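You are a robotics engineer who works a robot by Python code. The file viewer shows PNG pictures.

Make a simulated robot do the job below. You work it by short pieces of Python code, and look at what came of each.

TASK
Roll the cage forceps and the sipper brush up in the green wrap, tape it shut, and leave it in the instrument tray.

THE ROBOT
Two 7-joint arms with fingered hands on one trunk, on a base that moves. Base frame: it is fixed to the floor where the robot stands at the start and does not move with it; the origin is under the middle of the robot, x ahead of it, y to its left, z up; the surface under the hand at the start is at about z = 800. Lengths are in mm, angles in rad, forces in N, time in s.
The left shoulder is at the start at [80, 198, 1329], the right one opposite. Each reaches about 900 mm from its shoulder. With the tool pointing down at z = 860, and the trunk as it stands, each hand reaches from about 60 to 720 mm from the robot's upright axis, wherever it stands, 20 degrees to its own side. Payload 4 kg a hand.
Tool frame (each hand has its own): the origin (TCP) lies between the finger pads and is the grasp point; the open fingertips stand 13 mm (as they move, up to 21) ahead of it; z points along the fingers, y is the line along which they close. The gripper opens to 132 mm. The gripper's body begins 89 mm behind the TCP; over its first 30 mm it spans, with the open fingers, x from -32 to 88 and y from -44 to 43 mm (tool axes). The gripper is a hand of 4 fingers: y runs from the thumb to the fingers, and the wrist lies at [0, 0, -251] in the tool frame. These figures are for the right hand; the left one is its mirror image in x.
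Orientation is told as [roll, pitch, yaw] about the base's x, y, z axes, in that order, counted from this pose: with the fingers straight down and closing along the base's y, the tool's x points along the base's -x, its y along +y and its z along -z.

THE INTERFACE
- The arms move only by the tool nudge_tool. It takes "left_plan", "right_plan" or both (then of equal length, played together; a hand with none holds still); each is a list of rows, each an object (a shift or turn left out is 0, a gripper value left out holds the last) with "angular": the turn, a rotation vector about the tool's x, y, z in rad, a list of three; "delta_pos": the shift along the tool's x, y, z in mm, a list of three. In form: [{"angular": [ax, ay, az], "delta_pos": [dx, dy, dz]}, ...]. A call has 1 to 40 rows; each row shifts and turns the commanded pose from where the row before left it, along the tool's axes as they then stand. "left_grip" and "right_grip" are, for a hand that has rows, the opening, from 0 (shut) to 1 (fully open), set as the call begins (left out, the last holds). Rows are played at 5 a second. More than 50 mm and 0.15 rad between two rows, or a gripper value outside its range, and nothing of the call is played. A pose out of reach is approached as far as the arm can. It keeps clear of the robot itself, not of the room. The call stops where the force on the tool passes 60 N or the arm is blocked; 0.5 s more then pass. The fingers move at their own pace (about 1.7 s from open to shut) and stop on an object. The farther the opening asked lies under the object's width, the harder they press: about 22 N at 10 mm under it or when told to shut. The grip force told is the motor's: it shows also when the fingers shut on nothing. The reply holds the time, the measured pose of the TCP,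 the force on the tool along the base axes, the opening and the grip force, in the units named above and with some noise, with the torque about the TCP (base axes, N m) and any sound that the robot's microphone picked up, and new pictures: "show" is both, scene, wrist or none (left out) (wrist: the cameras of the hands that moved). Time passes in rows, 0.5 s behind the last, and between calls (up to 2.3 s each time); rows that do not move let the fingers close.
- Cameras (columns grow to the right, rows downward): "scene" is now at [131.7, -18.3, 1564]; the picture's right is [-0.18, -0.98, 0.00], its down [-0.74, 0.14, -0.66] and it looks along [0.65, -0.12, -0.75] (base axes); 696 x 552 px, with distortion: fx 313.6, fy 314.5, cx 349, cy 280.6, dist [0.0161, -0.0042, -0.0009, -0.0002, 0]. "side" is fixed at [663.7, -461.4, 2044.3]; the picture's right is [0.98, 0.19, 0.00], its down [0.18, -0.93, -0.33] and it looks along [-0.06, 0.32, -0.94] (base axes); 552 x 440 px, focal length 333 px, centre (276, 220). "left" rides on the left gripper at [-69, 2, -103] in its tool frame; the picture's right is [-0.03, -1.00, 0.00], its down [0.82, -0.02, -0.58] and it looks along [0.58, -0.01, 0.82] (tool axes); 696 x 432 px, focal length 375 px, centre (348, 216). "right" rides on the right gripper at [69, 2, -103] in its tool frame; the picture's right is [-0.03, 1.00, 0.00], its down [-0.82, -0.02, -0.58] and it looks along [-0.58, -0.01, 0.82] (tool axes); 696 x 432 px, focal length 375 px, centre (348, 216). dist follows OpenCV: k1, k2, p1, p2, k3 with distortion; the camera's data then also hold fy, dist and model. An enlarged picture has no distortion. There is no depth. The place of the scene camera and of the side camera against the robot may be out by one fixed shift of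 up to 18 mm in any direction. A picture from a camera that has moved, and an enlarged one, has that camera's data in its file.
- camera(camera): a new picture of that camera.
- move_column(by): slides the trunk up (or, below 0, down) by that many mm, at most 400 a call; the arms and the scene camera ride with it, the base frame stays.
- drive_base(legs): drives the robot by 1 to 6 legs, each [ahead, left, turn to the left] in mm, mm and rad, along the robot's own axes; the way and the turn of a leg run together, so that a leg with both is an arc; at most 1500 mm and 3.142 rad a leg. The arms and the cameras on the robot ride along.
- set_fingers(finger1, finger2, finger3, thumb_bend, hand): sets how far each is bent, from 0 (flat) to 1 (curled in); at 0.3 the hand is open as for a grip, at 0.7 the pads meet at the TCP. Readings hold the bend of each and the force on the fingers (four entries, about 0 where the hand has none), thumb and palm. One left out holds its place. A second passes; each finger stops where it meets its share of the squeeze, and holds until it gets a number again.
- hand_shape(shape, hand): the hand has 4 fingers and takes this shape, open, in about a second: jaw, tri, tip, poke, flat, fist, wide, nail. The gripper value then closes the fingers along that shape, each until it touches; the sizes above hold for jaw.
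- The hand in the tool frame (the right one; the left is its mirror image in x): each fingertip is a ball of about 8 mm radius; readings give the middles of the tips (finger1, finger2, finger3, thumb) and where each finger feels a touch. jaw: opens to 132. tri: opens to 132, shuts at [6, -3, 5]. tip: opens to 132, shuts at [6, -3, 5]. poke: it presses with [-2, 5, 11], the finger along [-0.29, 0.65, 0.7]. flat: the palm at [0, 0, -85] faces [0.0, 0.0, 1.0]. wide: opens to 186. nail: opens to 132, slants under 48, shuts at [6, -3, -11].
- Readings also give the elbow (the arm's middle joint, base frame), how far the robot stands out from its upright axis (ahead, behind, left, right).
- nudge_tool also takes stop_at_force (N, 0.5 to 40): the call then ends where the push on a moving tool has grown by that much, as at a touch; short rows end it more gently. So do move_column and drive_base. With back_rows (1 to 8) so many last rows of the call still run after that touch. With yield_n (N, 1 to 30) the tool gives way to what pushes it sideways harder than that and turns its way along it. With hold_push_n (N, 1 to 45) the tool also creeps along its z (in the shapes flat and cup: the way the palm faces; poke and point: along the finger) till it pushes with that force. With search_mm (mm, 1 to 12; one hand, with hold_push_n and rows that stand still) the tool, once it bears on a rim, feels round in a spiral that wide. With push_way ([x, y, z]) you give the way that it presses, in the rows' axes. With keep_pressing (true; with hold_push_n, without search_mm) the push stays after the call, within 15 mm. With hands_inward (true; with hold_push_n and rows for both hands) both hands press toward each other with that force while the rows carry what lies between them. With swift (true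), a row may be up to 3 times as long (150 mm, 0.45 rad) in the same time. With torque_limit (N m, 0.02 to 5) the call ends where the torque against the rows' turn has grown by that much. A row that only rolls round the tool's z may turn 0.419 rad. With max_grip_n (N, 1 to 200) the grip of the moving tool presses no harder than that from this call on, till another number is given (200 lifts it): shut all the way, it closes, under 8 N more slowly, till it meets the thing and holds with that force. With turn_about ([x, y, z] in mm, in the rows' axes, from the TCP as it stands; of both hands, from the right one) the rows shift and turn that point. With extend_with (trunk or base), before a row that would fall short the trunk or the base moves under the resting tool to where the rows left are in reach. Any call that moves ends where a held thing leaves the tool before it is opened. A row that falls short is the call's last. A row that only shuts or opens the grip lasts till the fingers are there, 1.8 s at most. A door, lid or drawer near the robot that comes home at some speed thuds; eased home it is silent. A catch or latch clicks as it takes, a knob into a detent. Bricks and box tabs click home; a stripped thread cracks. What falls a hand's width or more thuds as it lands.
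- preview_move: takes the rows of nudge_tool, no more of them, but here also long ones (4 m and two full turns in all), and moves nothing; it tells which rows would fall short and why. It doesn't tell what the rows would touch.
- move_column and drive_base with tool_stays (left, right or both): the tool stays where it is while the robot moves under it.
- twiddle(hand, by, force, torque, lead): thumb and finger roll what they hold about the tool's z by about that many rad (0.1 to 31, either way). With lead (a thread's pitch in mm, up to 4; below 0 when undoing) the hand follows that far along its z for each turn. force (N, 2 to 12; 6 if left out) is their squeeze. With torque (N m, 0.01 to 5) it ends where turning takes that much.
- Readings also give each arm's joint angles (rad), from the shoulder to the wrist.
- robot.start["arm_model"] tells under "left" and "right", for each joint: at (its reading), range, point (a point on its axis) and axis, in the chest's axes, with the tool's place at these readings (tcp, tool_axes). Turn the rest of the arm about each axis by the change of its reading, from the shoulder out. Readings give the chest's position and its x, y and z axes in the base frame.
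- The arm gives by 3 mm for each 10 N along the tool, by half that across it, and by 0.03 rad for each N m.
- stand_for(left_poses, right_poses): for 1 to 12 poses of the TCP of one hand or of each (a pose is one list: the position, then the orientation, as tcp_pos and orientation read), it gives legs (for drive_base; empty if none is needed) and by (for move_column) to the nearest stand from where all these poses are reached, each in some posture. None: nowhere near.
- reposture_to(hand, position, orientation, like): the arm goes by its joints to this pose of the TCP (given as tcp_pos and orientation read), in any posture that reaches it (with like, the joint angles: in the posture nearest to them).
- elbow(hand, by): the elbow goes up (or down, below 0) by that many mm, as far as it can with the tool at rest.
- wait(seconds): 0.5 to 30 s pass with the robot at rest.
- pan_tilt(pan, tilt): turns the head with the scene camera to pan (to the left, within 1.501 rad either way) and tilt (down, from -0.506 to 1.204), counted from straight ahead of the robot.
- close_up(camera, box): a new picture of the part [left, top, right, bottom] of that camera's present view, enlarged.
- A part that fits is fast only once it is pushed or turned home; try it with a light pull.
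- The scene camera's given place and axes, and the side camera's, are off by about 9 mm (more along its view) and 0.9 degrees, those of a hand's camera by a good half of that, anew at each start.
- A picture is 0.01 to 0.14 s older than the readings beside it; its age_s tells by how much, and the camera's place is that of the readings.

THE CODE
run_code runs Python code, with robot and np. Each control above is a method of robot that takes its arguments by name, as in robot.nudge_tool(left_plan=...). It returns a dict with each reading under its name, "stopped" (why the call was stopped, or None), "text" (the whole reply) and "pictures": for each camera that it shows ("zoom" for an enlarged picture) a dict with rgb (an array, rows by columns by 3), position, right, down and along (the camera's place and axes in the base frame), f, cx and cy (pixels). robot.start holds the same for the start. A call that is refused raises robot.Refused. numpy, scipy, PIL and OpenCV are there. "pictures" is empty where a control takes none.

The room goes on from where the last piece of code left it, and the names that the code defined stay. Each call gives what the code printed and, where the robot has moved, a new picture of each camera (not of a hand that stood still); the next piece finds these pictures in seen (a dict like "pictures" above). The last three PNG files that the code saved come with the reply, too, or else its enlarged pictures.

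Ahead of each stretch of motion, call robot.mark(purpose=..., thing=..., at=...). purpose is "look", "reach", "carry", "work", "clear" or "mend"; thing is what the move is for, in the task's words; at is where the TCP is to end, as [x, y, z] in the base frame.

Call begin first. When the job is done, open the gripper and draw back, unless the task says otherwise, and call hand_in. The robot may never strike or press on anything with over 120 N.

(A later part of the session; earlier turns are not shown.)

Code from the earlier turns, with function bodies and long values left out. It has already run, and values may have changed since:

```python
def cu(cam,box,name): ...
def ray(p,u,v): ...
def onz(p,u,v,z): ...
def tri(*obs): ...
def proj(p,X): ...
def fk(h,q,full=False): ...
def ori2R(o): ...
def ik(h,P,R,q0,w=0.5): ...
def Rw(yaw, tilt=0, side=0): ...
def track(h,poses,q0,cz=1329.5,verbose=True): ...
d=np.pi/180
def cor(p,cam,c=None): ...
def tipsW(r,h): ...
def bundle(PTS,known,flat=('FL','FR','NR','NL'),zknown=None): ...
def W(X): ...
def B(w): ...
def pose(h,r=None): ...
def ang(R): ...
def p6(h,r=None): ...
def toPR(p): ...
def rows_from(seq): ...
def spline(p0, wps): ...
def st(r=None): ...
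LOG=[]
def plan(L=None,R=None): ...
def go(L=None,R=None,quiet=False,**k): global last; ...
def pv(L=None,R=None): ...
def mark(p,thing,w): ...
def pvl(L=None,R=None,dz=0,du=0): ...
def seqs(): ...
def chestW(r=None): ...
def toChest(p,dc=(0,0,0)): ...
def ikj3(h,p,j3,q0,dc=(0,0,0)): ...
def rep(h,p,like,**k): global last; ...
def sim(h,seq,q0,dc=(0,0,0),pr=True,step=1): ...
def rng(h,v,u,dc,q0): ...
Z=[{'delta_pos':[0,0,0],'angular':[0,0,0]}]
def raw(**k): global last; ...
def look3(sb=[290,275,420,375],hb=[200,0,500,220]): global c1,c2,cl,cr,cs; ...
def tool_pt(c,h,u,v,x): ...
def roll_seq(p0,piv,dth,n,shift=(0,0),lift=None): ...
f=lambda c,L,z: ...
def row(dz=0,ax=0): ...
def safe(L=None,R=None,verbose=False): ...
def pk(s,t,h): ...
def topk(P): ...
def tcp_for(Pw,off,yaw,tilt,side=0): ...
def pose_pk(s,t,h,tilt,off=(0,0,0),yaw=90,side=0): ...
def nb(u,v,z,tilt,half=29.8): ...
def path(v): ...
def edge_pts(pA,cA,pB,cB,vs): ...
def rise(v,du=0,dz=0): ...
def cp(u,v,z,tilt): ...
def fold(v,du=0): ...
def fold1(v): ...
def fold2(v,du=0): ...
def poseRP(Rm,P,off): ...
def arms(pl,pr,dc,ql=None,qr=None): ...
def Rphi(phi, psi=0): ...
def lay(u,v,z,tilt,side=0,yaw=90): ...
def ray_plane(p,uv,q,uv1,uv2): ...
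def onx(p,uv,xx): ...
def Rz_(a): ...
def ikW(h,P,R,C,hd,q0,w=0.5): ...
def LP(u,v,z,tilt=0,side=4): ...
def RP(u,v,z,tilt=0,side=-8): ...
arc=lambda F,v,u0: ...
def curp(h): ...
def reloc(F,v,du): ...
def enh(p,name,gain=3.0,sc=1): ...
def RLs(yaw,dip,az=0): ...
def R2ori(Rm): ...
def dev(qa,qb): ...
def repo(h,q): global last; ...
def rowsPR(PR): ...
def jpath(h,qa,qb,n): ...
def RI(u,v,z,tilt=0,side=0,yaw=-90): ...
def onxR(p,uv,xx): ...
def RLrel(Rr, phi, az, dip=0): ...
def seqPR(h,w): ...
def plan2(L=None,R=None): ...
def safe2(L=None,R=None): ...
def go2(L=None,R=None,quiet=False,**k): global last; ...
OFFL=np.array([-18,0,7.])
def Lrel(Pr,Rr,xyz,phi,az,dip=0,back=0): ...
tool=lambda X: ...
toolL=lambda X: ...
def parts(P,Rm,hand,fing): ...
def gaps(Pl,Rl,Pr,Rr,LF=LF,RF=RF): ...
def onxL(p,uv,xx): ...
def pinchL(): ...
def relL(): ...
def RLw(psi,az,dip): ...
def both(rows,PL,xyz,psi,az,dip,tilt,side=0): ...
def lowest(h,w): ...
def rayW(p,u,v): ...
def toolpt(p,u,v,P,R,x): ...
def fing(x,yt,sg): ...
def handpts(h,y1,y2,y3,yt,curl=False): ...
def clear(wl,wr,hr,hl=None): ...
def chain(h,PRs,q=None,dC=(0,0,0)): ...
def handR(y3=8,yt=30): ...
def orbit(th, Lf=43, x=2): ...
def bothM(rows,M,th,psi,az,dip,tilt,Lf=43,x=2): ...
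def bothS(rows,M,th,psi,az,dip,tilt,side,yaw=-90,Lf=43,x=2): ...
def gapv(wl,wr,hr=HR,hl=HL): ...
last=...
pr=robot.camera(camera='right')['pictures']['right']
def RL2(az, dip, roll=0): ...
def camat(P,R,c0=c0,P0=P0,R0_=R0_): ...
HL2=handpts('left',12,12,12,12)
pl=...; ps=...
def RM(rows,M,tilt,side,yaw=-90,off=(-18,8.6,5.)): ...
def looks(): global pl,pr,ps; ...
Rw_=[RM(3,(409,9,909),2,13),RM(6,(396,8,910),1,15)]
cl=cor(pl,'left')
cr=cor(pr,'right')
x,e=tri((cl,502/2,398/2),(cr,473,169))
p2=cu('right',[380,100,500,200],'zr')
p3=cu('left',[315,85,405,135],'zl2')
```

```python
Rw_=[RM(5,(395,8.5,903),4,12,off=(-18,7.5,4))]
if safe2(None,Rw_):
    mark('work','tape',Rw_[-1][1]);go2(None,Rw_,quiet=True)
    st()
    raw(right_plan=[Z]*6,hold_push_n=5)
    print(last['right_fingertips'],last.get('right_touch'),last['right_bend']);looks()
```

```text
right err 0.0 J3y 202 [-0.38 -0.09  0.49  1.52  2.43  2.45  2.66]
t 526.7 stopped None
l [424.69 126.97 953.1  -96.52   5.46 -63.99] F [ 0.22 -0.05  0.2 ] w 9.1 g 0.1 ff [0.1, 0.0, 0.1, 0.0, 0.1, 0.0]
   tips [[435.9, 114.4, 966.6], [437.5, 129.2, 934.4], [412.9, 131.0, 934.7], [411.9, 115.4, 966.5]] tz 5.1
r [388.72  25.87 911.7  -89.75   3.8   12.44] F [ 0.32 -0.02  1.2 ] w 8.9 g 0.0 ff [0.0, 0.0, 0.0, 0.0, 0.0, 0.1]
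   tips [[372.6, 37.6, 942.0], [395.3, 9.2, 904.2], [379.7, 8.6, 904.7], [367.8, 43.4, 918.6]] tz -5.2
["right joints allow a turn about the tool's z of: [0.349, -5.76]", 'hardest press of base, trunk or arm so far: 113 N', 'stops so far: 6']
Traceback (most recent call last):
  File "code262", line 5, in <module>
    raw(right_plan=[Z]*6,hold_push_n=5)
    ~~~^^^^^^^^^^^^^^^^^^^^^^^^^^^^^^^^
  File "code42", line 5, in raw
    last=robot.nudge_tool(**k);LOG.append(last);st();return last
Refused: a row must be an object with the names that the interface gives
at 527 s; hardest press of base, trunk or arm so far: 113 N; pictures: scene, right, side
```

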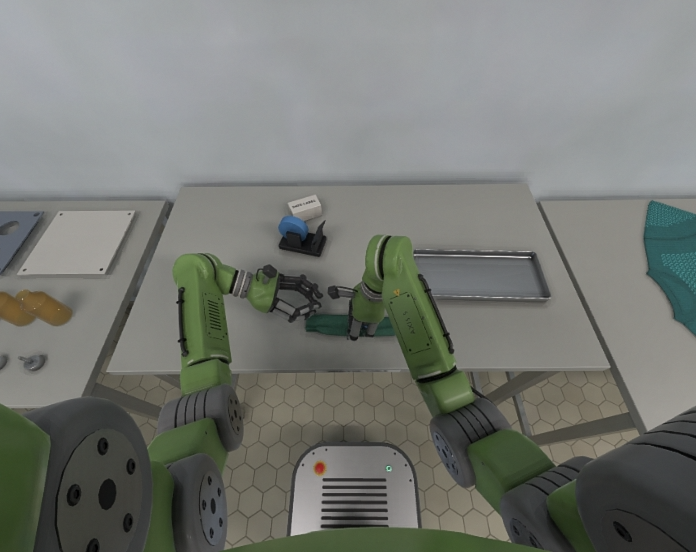

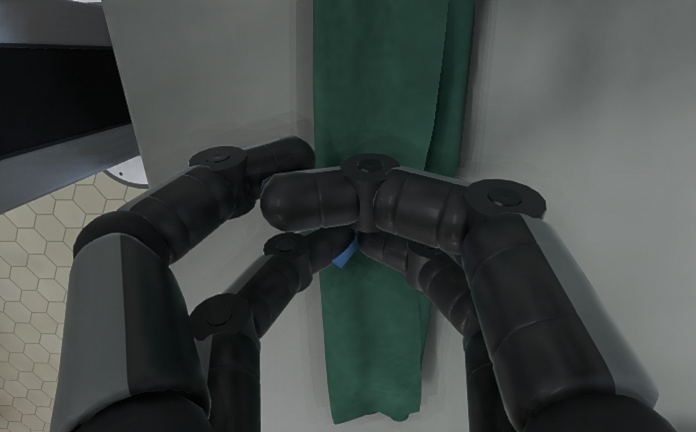

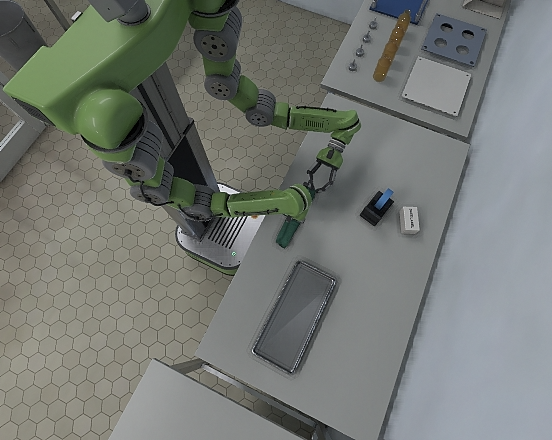

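```python
print(Z)
Z0={'delta_pos':[0,0,0],'angular':[0,0,0]}
raw(right_plan=[Z0]*6,hold_push_n=5)
print(last['right_fingertips'],last.get('right_touch'),last['right_bend']);looks()
```

```text
[{'delta_pos': [0, 0, 0], 'angular': [0, 0, 0]}]
t 528.4 stopped None
l [424.76 127.1  953.   -97.39   6.35 -64.  ] F [-0.32  0.02  0.  ] w 9.1 g 0.1 ff [0.0, 0.1, 0.0, 0.1, 0.0, 0.0]
   tips [[435.9, 114.5, 966.5], [437.6, 129.3, 934.2], [413.0, 131.2, 934.6], [411.9, 115.6, 966.5]] tz 5.1
r [389.02  26.68 909.4  -89.78   3.68  12.33] F [-0.65 -0.27  4.  ] w 8.9 g 0.0 ff [0.0, 0.0, 0.0, 0.0, 0.0, 0.0]
   tips [[372.9, 38.4, 939.7], [395.4, 9.3, 902.5], [380.0, 9.4, 902.4], [368.2, 44.2, 916.2]] tz -5.3
["right joints allow a turn about the tool's z of: [0.349, -5.76]", 'hardest press of base, trunk or arm so far: 113 N', 'stops so far: 6']
[[17.8, -18.0, -26.0], [-18.4, 6.7, 2.6], [-18.5, -8.6, 3.7], [18.4, -21.2, -1.6]] None [0.9, 0.71, 0.7, 0.57]
at 528 s; hardest press of base, trunk or arm so far: 113 N; pictures: scene, side, zl.png, zr.png, zs.png
```

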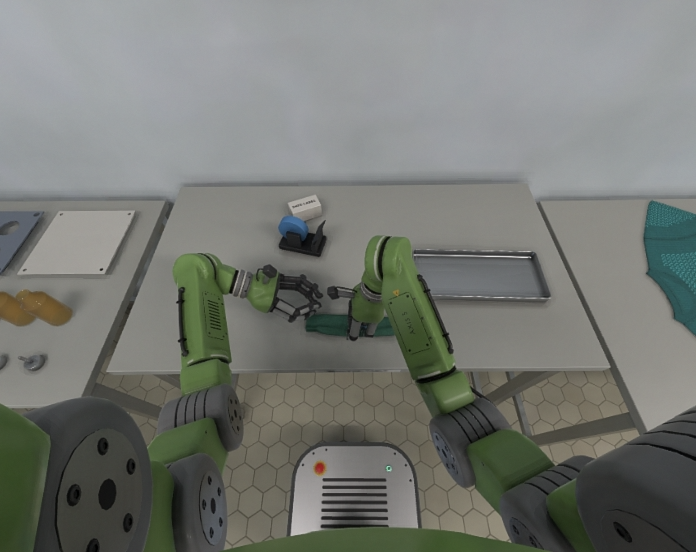

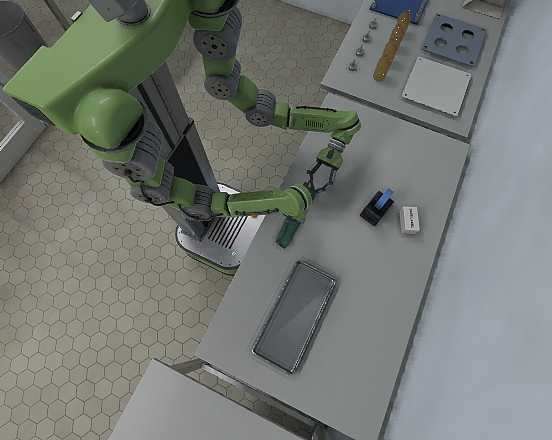

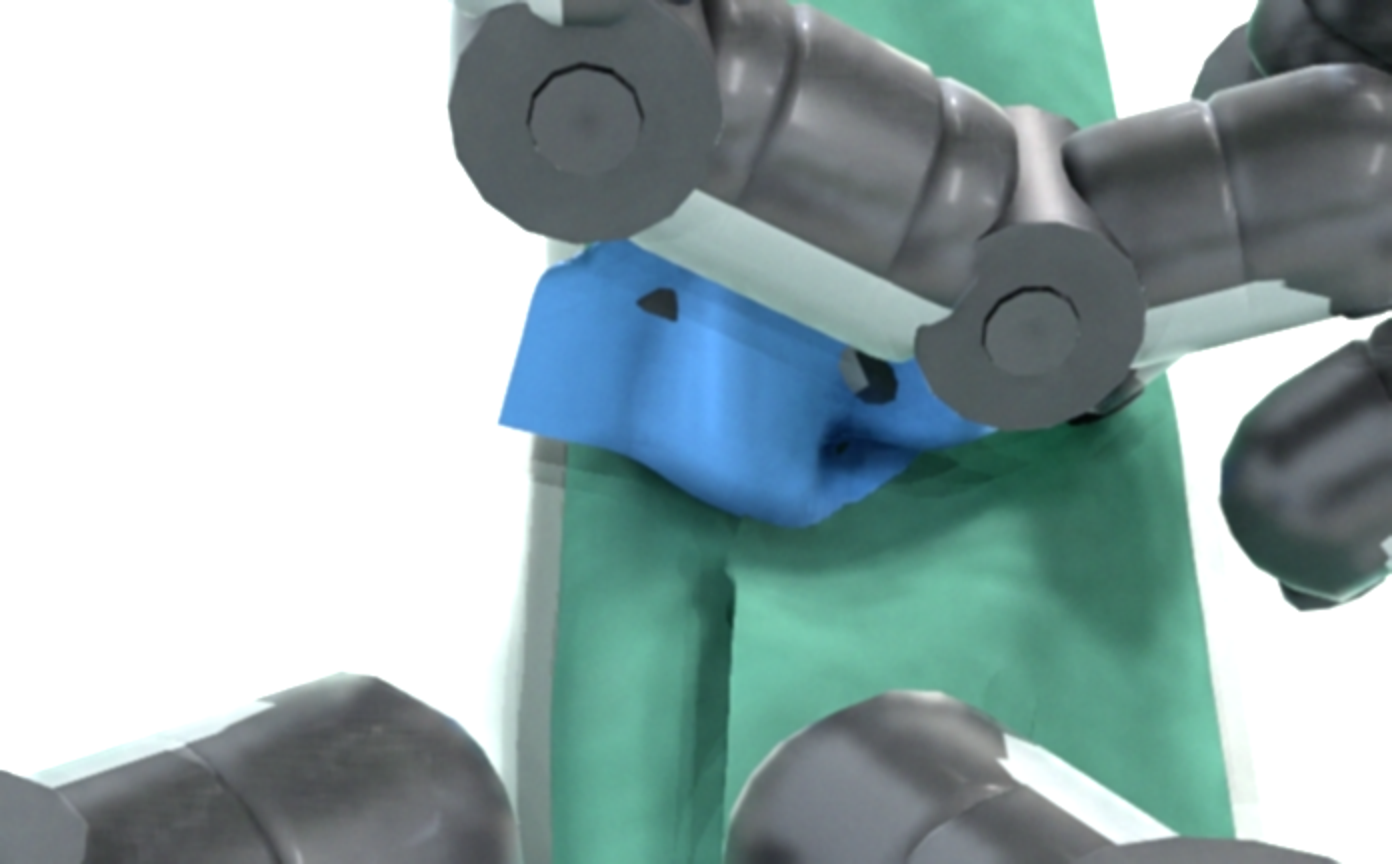

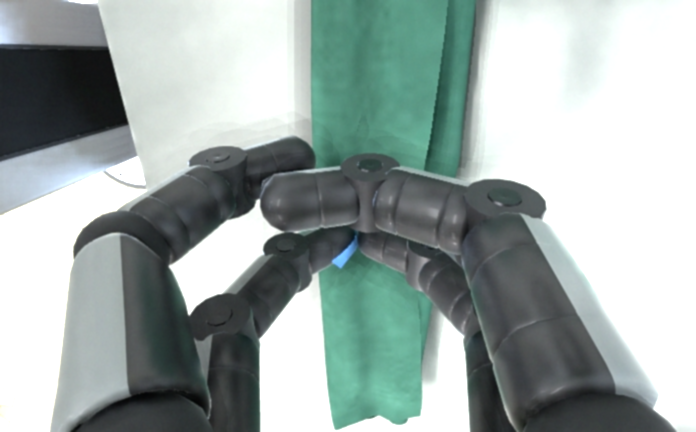

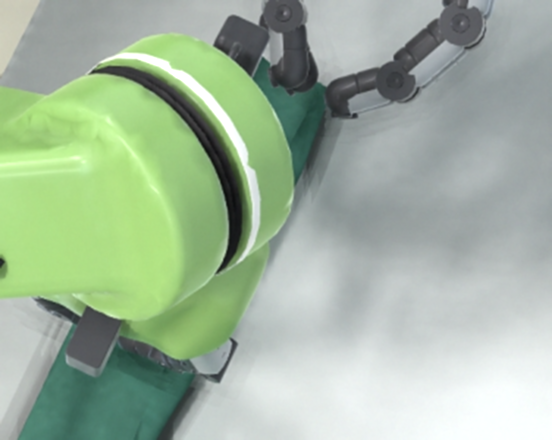

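```python
mark('work','tape',pose('right')[0])
last=robot.set_fingers(finger2=0.705,finger3=0.42,thumb_bend=0.5,hand='right');LOG.append(last);st()
print(last['right_fingertips'],last.get('right_touch'),last['right_bend'])
pl=cu('left',[300,50,460,170],'zl');enh(pl,'zl',2.5,2)
pr=cu('right',[180,170,440,340],'zr');enh(pr,'zr',2.5,1)
ps=cu('scene',[330,300,410,360],'zs');enh(ps,'zs',1.8)
```

```text
t 529.7 stopped None
l [424.79 127.   953.   -97.39   6.35 -64.  ] F [-0.15  0.58 -0.9 ] w 9.1 g 0.0 ff [0.0, 0.0, 0.1, 0.0, 0.0, 0.0]
   tips [[435.9, 114.4, 966.5], [437.6, 129.2, 934.2], [413.0, 131.1, 934.6], [411.9, 115.5, 966.5]] tz 5.1
r [387.87  25.96 908.5  -89.76   3.8   12.33] F [0.07 0.12 2.  ] w 12.5 g 0.0 ff [0.0, 0.0, 0.0, 0.0, 0.0, 0.0]
   tips [[371.8, 37.7, 938.8], [392.4, 9.7, 900.2], [359.1, 10.1, 898.6], [358.6, 43.4, 915.3]] tz -3.6
['hardest press of base, trunk or arm so far: 113 N', 'stops so far: 6']
[[17.8, -18.0, -26.0], [-17.6, 5.0, 4.3], [-17.9, -28.1, 8.1], [18.2, -29.6, -1.0]] None [0.9, 0.71, 0.57, 0.45]
at 531 s; hardest press of base, trunk or arm so far: 113 N; pictures: scene, side, zl.png, zr.png, zs.png
```

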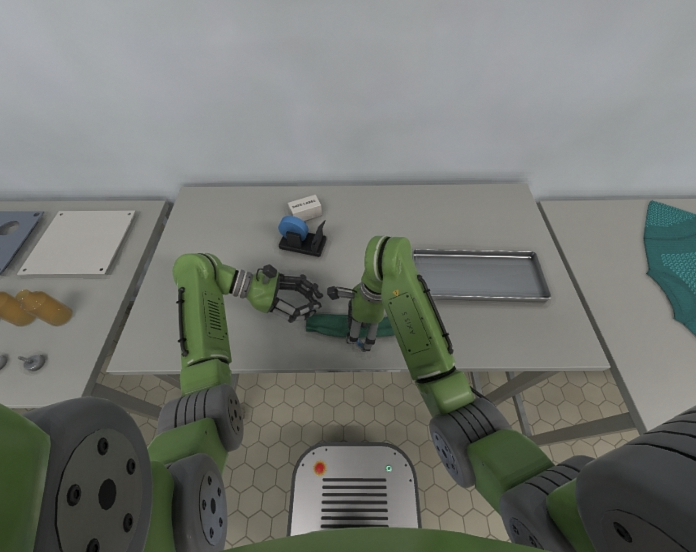

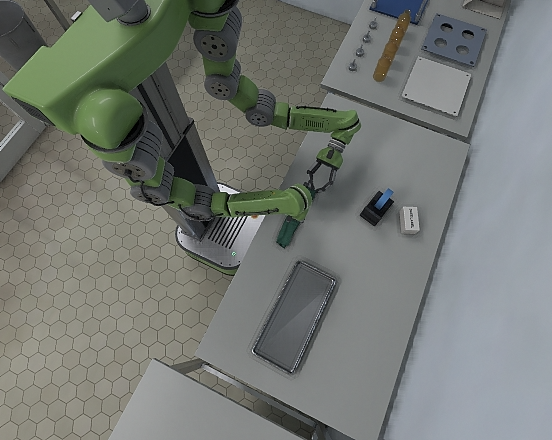

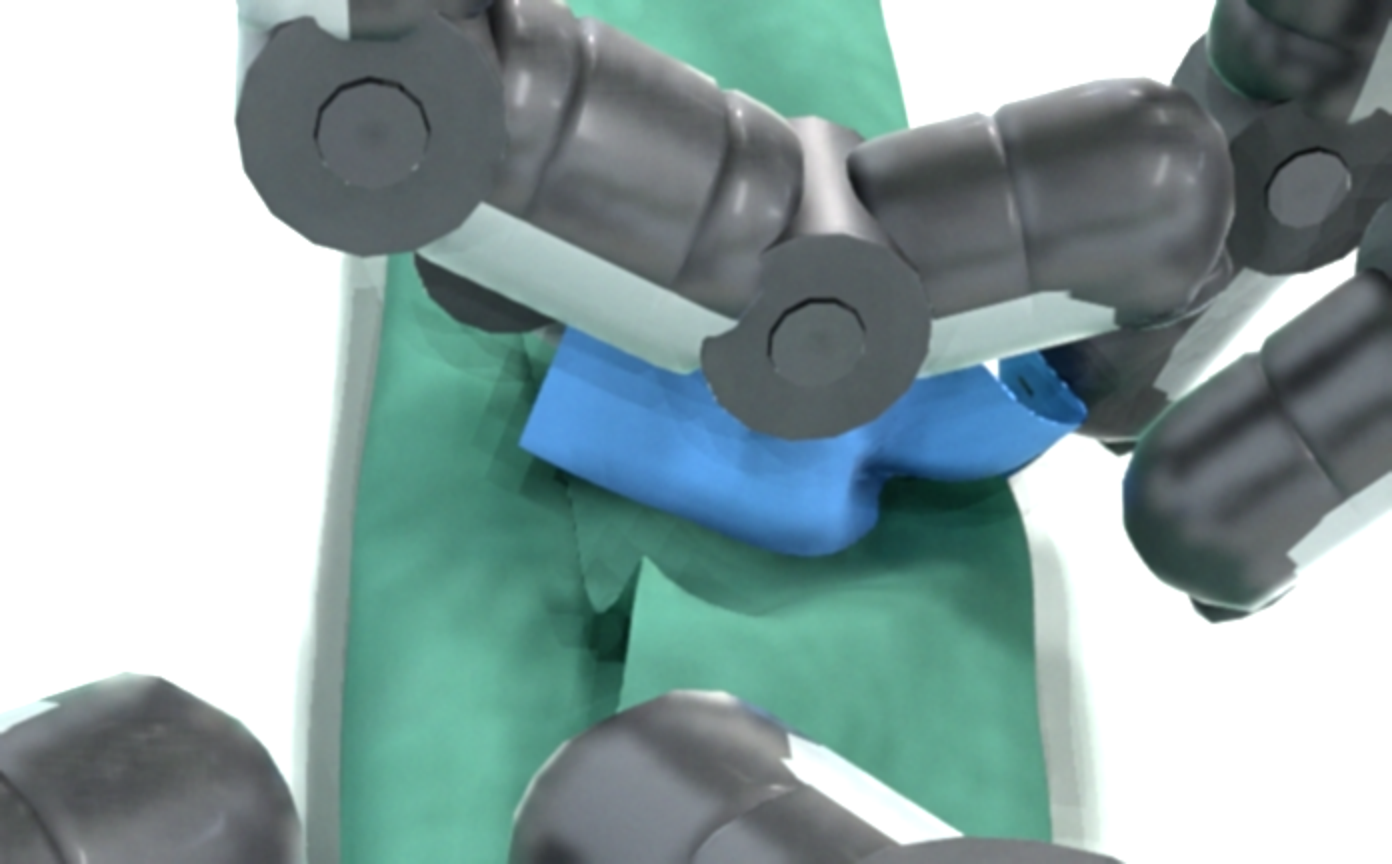

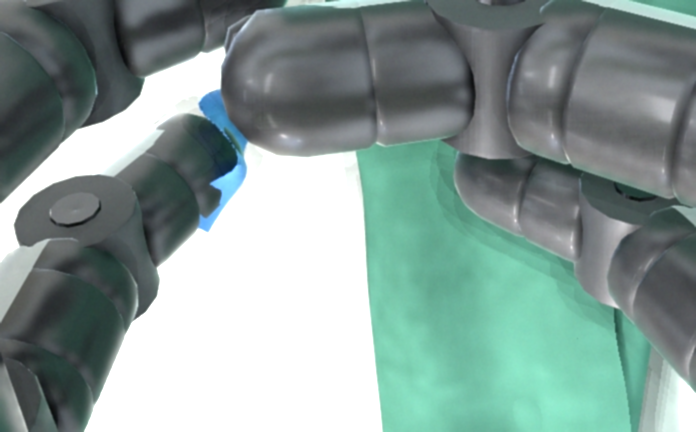

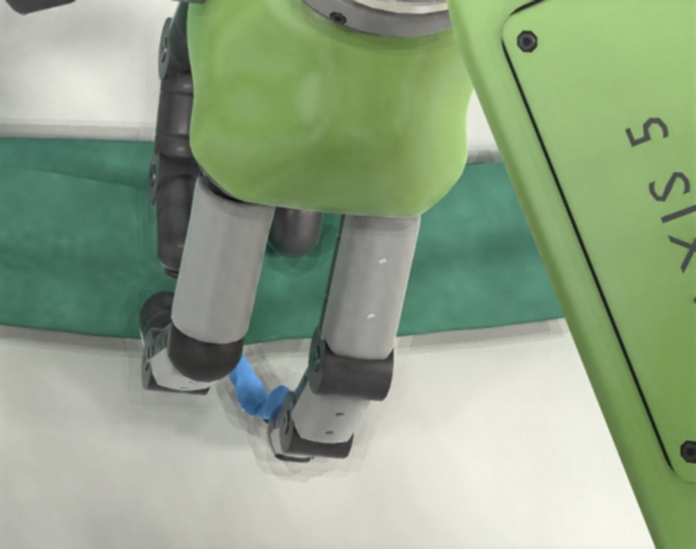

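```python
pl=cu('left',[330,50,490,170],'zl');enh(pl,'zl',2.5,2)
pr=robot.camera(camera='right')['pictures']['right'];enh(pr,'zr',2.2,2)
ps=cu('scene',[330,305,400,360],'zs');enh(ps,'zs',1.8)
```

```text
at 531 s; hardest press of base, trunk or arm so far: 113 N; pictures: zl.png, zr.png, zs.png
```

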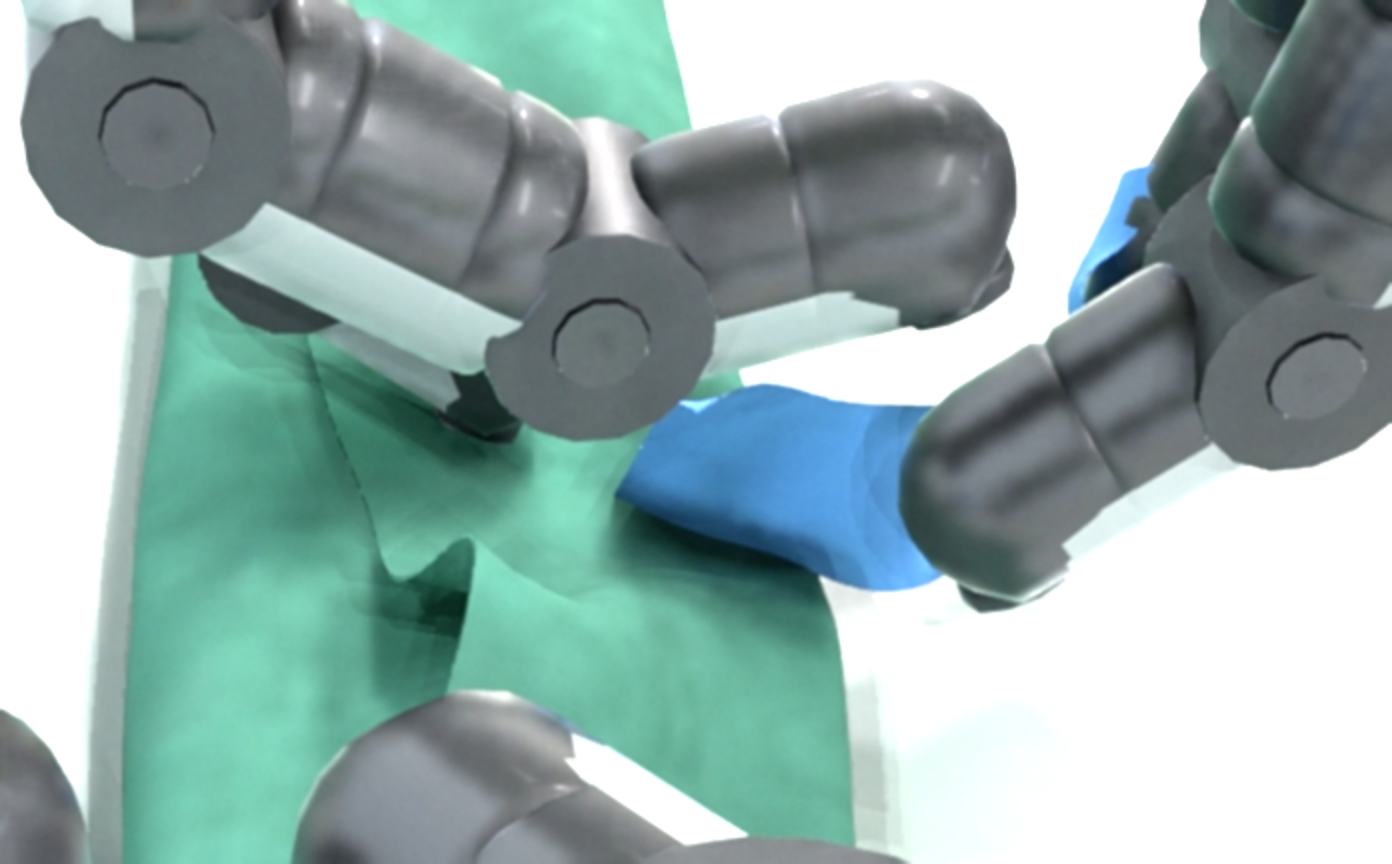

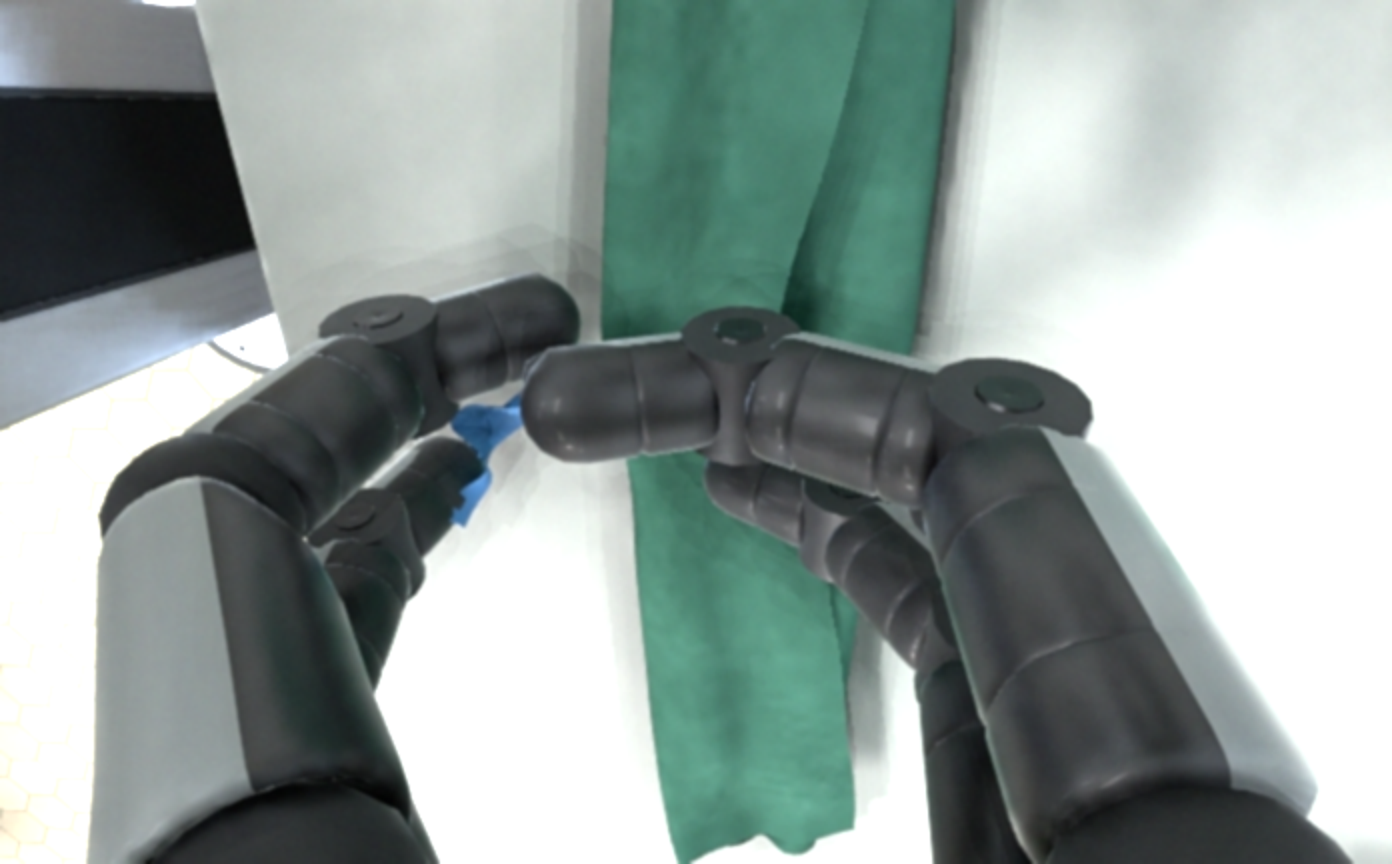

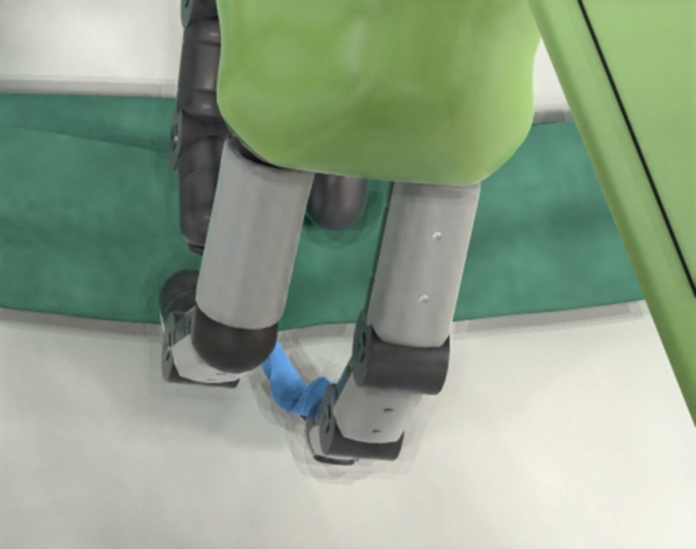

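```python
Pl,Rl=pose('left');Pr,Rr=pose('right')
Lw=[(6,np.array([436,170,950.]),RLw(140,-1,19)),(7,np.array([445,200,938.]),RLw(92,0,13))]
Rw_=[RM(6,(402,8,932),4,4),RM(7,(420,-2,965),4,-18)]
hr=handR(55,40)
print([np.round(gapv((0,)+a,(0,)+b,hr,HL2)).tolist() for a,b in zip(seqPR('left',Lw),seqPR('right',Rw_))],lowest('left',Lw))
if safe2(Lw,Rw_):
    mark('mend','tape',Rw_[-1][1]);go2(Lw,Rw_,show='both')
    print(last['right_fingertips'],last.get('right_touch'),last['right_bend'])
    pl=cu('left',[240,20,460,180],'zl');enh(pl,'zl',2.0,2)
    ps=cu('side',[270,175,340,235],'zs');enh(ps,'zs',1.8)
```

```text
[[48.0, 926.0, 30.0], [54.0, 925.0, 31.0], [60.0, 924.0, 33.0], [65.0, 922.0, 32.0], [71.0, 921.0, 31.0], [76.0, 918.0, 30.0], [81.0, 916.0, 29.0], [82.0, 914.0, 27.0], [84.0, 911.0, 25.0], [87.0, 908.0, 22.0], [89.0, 906.0, 19.0], [92.0, 904.0, 15.0], [92.0, 902.0, 12.0], [90.0, 900.0, 9.0]] [1032. 1028. 1025. 1021. 1017. 1013. 1009. 1005. 1002.  997.  993.  988.  983.  979.]
left err 0.0 J3y 195 [ 0.5   0.21  0.61  0.38  2.14 -2.51  2.02]
right err 0.0 J3y 199 [-0.6  -0.02  1.01  0.83  1.65  2.81  2.4 ]
t 535.0 stopped None
l [445.39 198.76 938.5   -1.8   -0.14 -77.13] F [-0.87 -0.64 -0.1 ] w 9.1 g 0.0 ff [0.0, 0.0, 0.0, 0.0, 0.1, 0.0]
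   tips [[463.1, 196.5, 926.4], [427.6, 196.2, 924.4], [427.0, 191.4, 948.6], [462.5, 191.0, 949.7]] tz 5.1
r [412.81  18.33 963.6  -90.24   4.27 -18.02] F [-0.12  0.07  0.3 ] w 10.0 g 0.0 ff [0.0, 0.0, 0.0, 0.0, 0.1, 0.0]
   tips [[396.4, 43.4, 984.1], [420.3, -0.3, 964.4], [359.1, -0.2, 968.7], [384.8, 36.8, 962.7]] tz -4.9
["left joints allow a turn about the tool's z of: [5.236, -1.047]", "right joints allow a turn about the tool's z of: [0.524, -5.934]", 'hardest press of base, trunk or arm so far: 113 N', 'stops so far: 6']
[[17.8, -18.0, -26.0], [-18.1, 7.5, 4.5], [-18.2, -53.9, 4.7], [18.4, -27.9, -2.9]] None [0.9, 0.7, 0.42, 0.45]
at 535 s; hardest press of base, trunk or arm so far: 113 N; pictures: scene, right, left, side, zl.png, zs.png
```

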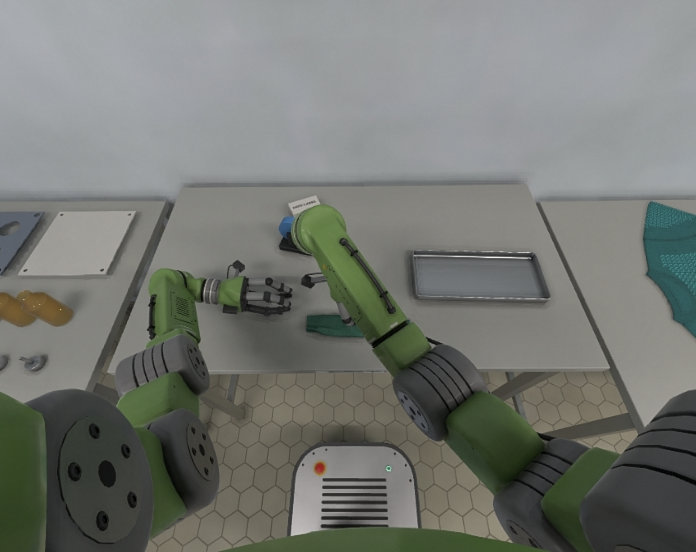

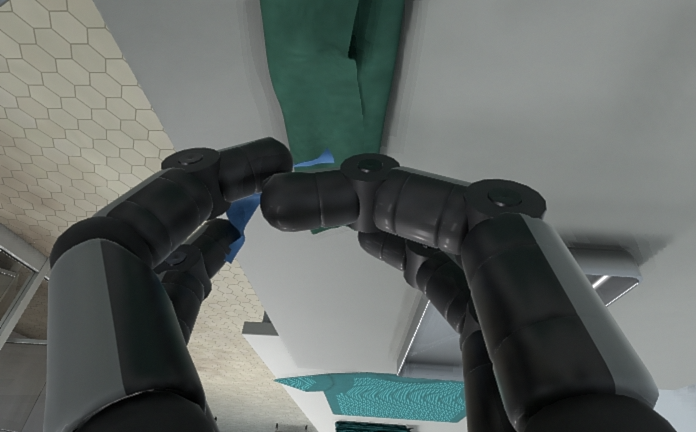

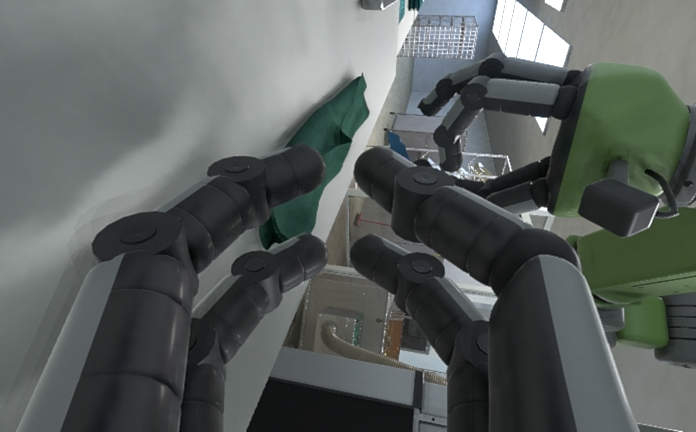

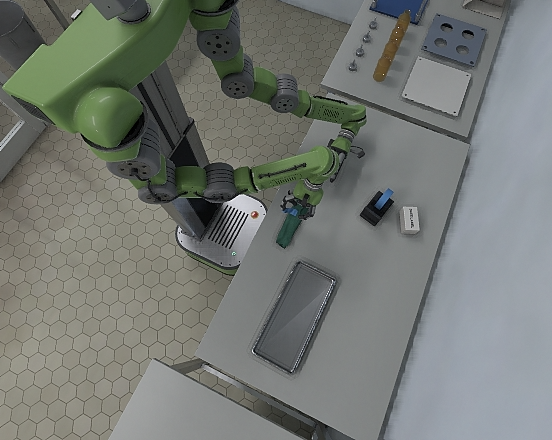

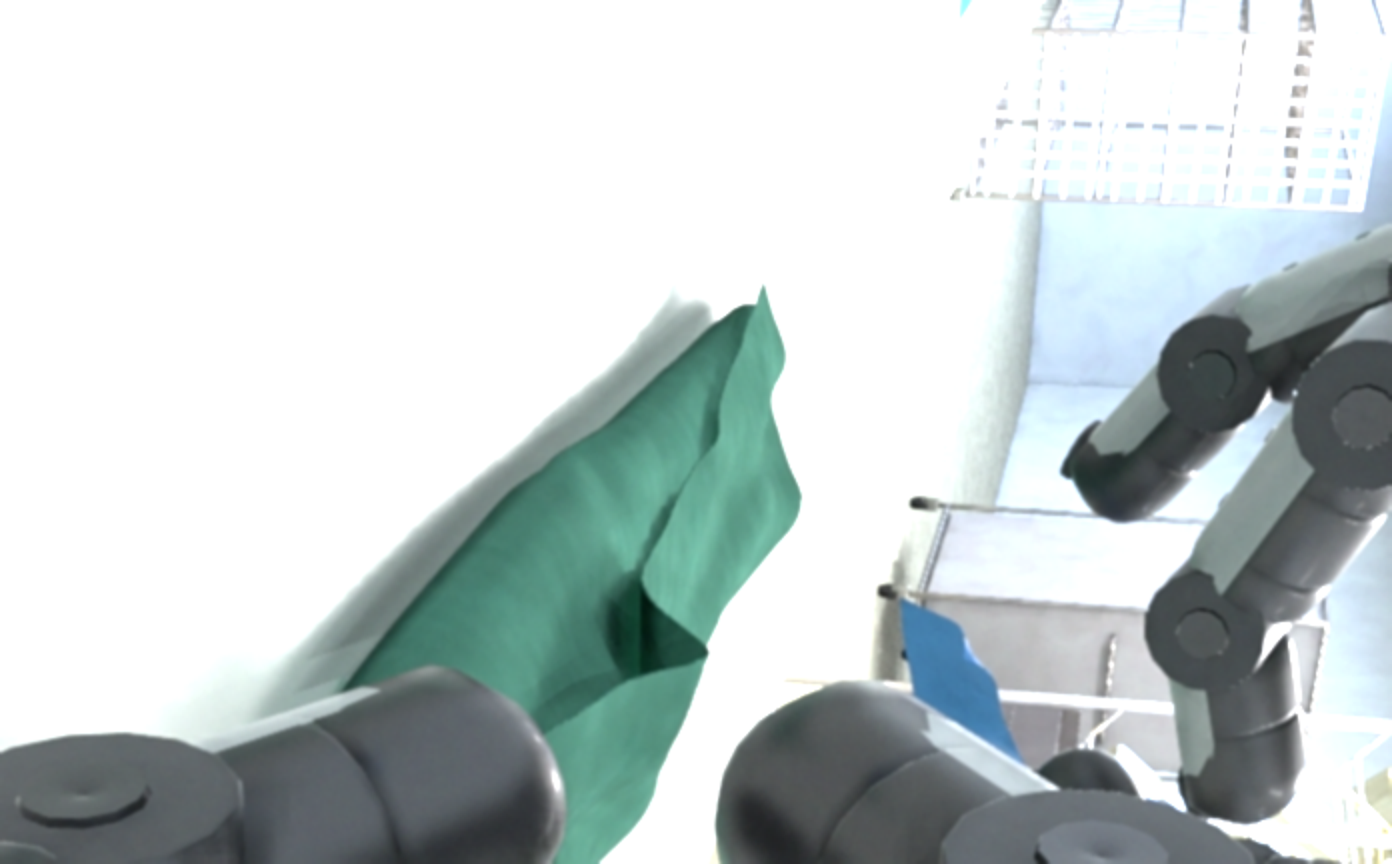

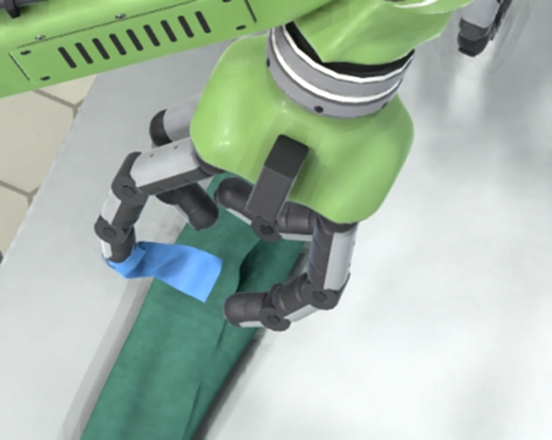

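```python
ps=cu('side',[278,195,318,227],'zs');enh(ps,'zs',1.8,2)
pr=cu('right',[210,20,420,280],'zr');enh(pr,'zr',2.2,2)
cs=cor(ps,'side');cr=cor(pr,'right');cl=cor(pl,'left')
T=W(tipsW(last,'right'))
for i in (1,2,3): print(i,proj(cs,B(T[i]))*2,proj(cr,B(T[i]))*2,proj(cl,B(T[i]))*2)
print(pr['rgb'].shape,ps['rgb'].shape)
```

```text
1 [608.11 615.39] [903.03 714.3 ] [1144.22  447.74]
2 [171.13 407.2 ] [378.88 724.23] [1125.81  819.6 ]
3 [475.13 262.54] [540.52 471.87] [1091.7   781.31]
(432, 696, 3) (440, 552, 3)
at 535 s; hardest press of base, trunk or arm so far: 113 N; pictures: zs.png, zr.png
```

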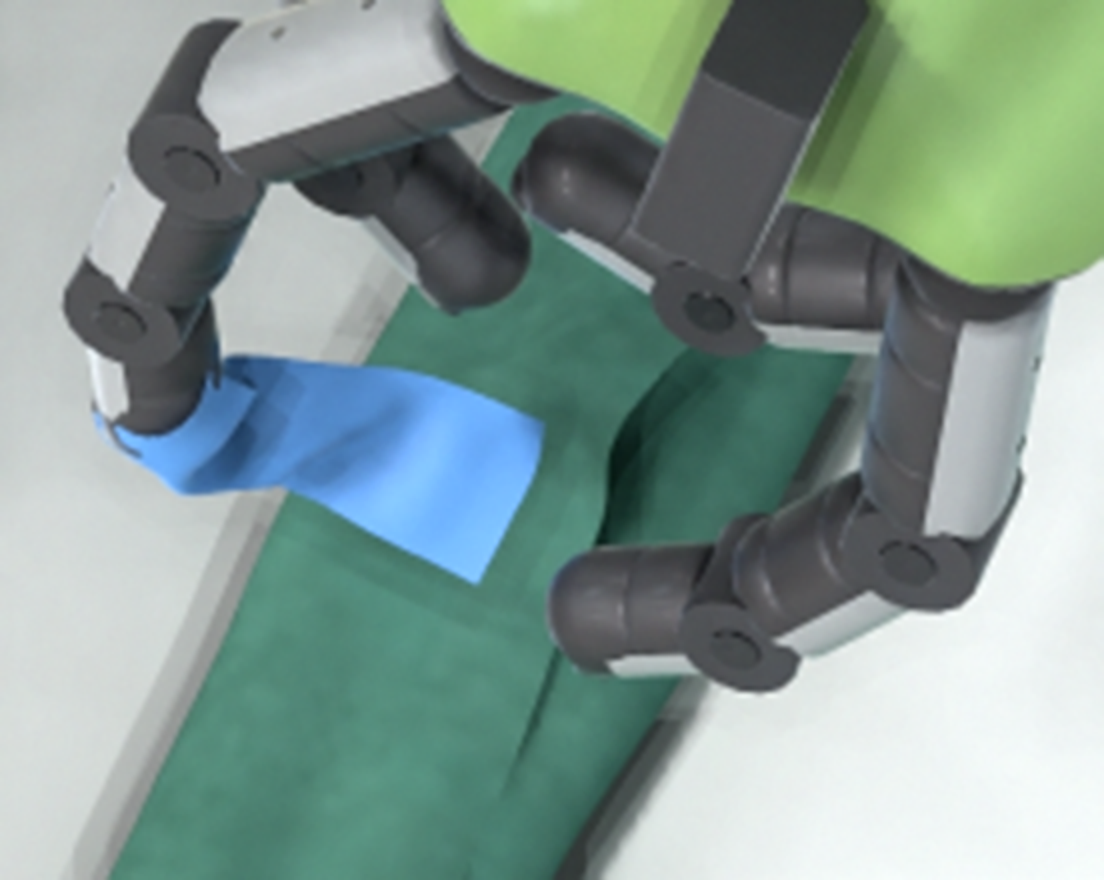

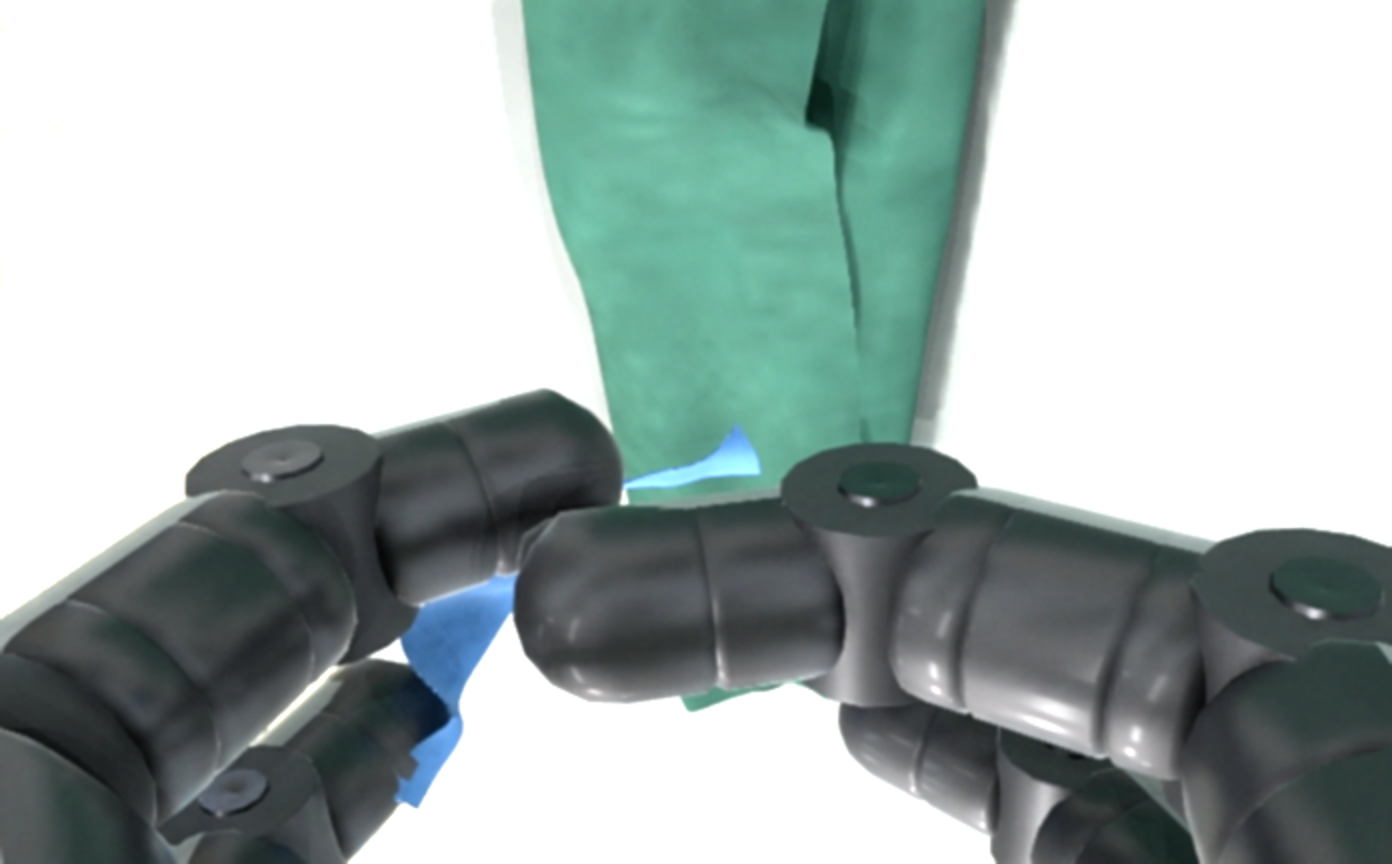

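```python
Pr,Rr=pose('right')
def T3(nm,*o):
    x,e=tri(*[(c,u/2,v/2) for c,u,v in o]);w=W(x);print(nm,w.round(1),e,'tool',(Rr.T@(w-Pr)).round(1));return w
ca=T3('corner -v',(cs,480+3,584+6),(cl,903,600))
cb=T3('corner +v',(cs,544+3,424+6),(cr,738,425))
cb2=T3('corner +v L',(cs,544+3,424+6),(cl,962,628))
cb3=T3('corner +v LR',(cr,738,425),(cl,962,628))
for z in (930,940,950,960): print(z,f(cs,[(483/2,590/2),(547/2,430/2),(290/2,492/2),(190/2,498/2),(240/2,362/2),(400/2,376/2)],z))
for z in (893,900): print(z,'seam',f(cr,[(828/2,10/2),(808/2,110/2),(832/2,150/2),(850/2,260/2),(862/2,420/2)],z),'far',f(cr,[(985/2,10/2),(955/2,220/2),(912/2,430/2)],z),'near',f(cr,[(523/2,10/2),(555/2,220/2),(610/2,420/2)],z))
```

```text
corner -v [399.4   8.5 931. ] [1.6, 1.6] tool [  1.  -10.9  34.9]
corner +v [401.   26.4 945.1] [0.2, 0.2] tool [ 13.6 -10.5  15.9]
corner +v L [401.3  27.1 942.2] [0.9, 0.9] tool [ 15.2 -10.   18.4]
corner +v LR [400.5  23.2 941.8] [0.1, 0.1] tool [ 11.6 -10.7  20.1]
930 [[401.0, 8.0], [399.0, 32.0], [372.0, 10.0], [361.0, 3.0], [359.0, 23.0], [378.0, 31.0]]
940 [[402.0, 5.0], [400.0, 28.0], [374.0, 6.0], [362.0, -0.0], [360.0, 20.0], [380.0, 27.0]]
950 [[403.0, 1.0], [401.0, 25.0], [375.0, 3.0], [364.0, -4.0], [362.0, 16.0], [381.0, 23.0]]
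960 [[404.0, -2.0], [402.0, 21.0], [376.0, -1.0], [365.0, -7.0], [363.0, 12.0], [382.0, 19.0]]
893 seam [[408.0, 45.0], [405.0, 32.0], [409.0, 26.0], [411.0, 9.0], [413.0, -22.0]] far [[427.0, 45.0], [425.0, 16.0], [421.0, -24.0]] near [[371.0, 45.0], [369.0, 15.0], [371.0, -24.0]]
900 seam [[409.0, 48.0], [406.0, 36.0], [409.0, 31.0], [411.0, 14.0], [413.0, -16.0]] far [[427.0, 49.0], [425.0, 21.0], [421.0, -18.0]] near [[373.0, 48.0], [371.0, 20.0], [373.0, -17.0]]
at 535 s; hardest press of base, trunk or arm so far: 113 N; pictures: none, as the robot has not moved
```

```python
Pr,Rr=pose('right')
tl=lambda w:Rr.T@(np.array(w,float)-Pr)
TE={'a':tl((399.4,8,932)),'b':tl((401,26.4,943.5)),'ra':tl((375,3,948)),'rb':tl((381,23,951))}
def tape_now(P,R): return {k:P+R@v for k,v in TE.items()}
def HRo(y1,y2,y3,yt): return handpts('right',y1,y2,y3,yt)
for M,tilt,side in (((416,-2,978),-4,-18),((416,-2,975),-6,-22),((416,-2,975),-10,-22)):
    b=RM(1,M,tilt,side);q,e=chain('right',[(b[1],b[2])]);t=tape_now(b[1],b[2])
    end=(t['a']+t['b'])/2;root=(t['ra']+t['rb'])/2;dr=(root-end)/np.linalg.norm(root-end);wv=t['b']-t['a']
    psi=270-np.degrees(np.arctan2(dr[2],-dr[0]));dip=np.degrees(np.arctan2(wv[2],wv[1]));PLn=end+9*dr+0.08*wv
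    print(M,tilt,side,q,round(e,1),'psi %.0f dip %.0f'%(psi,dip),PLn.round(1),dr.round(2))
    for dp in (15,22,28):
        Rl=RLw(psi+3,0,dp);a=(1,PLn-Rl@OFFL,Rl)
        print('   ',dp,[clear(a,b,HRo(y1,60,54,88),handpts('left',18,18,18,18)) for y1 in (74,100)],np.round(gapv(a,b,HRo(88,60,54,88),handpts('left',18,18,18,18))))
```

```text
(416, -2, 978) -4 -18 [-0.65 -0.13  1.    1.04  1.62  2.75  2.48] 0.0 psi 250 dip 32 [390.3  15.5 953.1] [-0.93 -0.17  0.33]
    15 ['gap 11.8 L:palm R:cam  lowL 909 f30', 'gap 11.8 L:palm R:cam  lowL 909 f30'] [ 12. 909.  13.]
    22 ['gap -5.1 L:palm R:cam  lowL 915 f31', 'gap -5.1 L:palm R:cam  lowL 915 f31'] [ -5. 915.  20.]
    28 ['gap -19.4 L:palm R:cam  lowL 919 f31', 'gap -19.4 L:palm R:cam  lowL 919 f31'] [-19. 919.  24.]
(416, -2, 975) -6 -22 [-0.69 -0.11  0.97  1.02  1.57  2.73  2.53] 0.0 psi 252 dip 28 [391.3  13.8 948.1] [-0.94 -0.14  0.31]
    15 ['gap 2.2 L:palm R:cam  lowL 904 f30', 'gap 2.2 L:palm R:cam  lowL 904 f30'] [  2. 904.   9.]
    22 ['gap -14.6 L:palm R:cam  lowL 911 f31', 'gap -14.6 L:palm R:cam  lowL 911 f31'] [-15. 911.  16.]
    28 ['gap -28.3 L:palm R:cam  lowL 915 f31', 'gap -28.3 L:palm R:cam  lowL 915 f31'] [-28. 915.  20.]
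(416, -2, 975) -10 -22 [-0.72 -0.13  0.92  1.12  1.58  2.67  2.61] 0.0 psi 256 dip 28 [393.3  13.8 946.4] [-0.96 -0.14  0.24]
    15 ['gap 2.3 L:palm R:cam  lowL 904 f30', 'gap 2.3 L:palm R:cam  lowL 904 f30'] [  2. 904.  10.]
    22 ['gap -14.5 L:palm R:cam  lowL 911 f31', 'gap -14.5 L:palm R:cam  lowL 911 f31'] [-14. 911.  17.]
    28 ['gap -27.9 L:palm R:cam  lowL 915 f31', 'gap -27.9 L:palm R:cam  lowL 915 f31'] [-28. 915.  21.]
at 535 s; hardest press of base, trunk or arm so far: 113 N; pictures: none, as the robot has not moved
```

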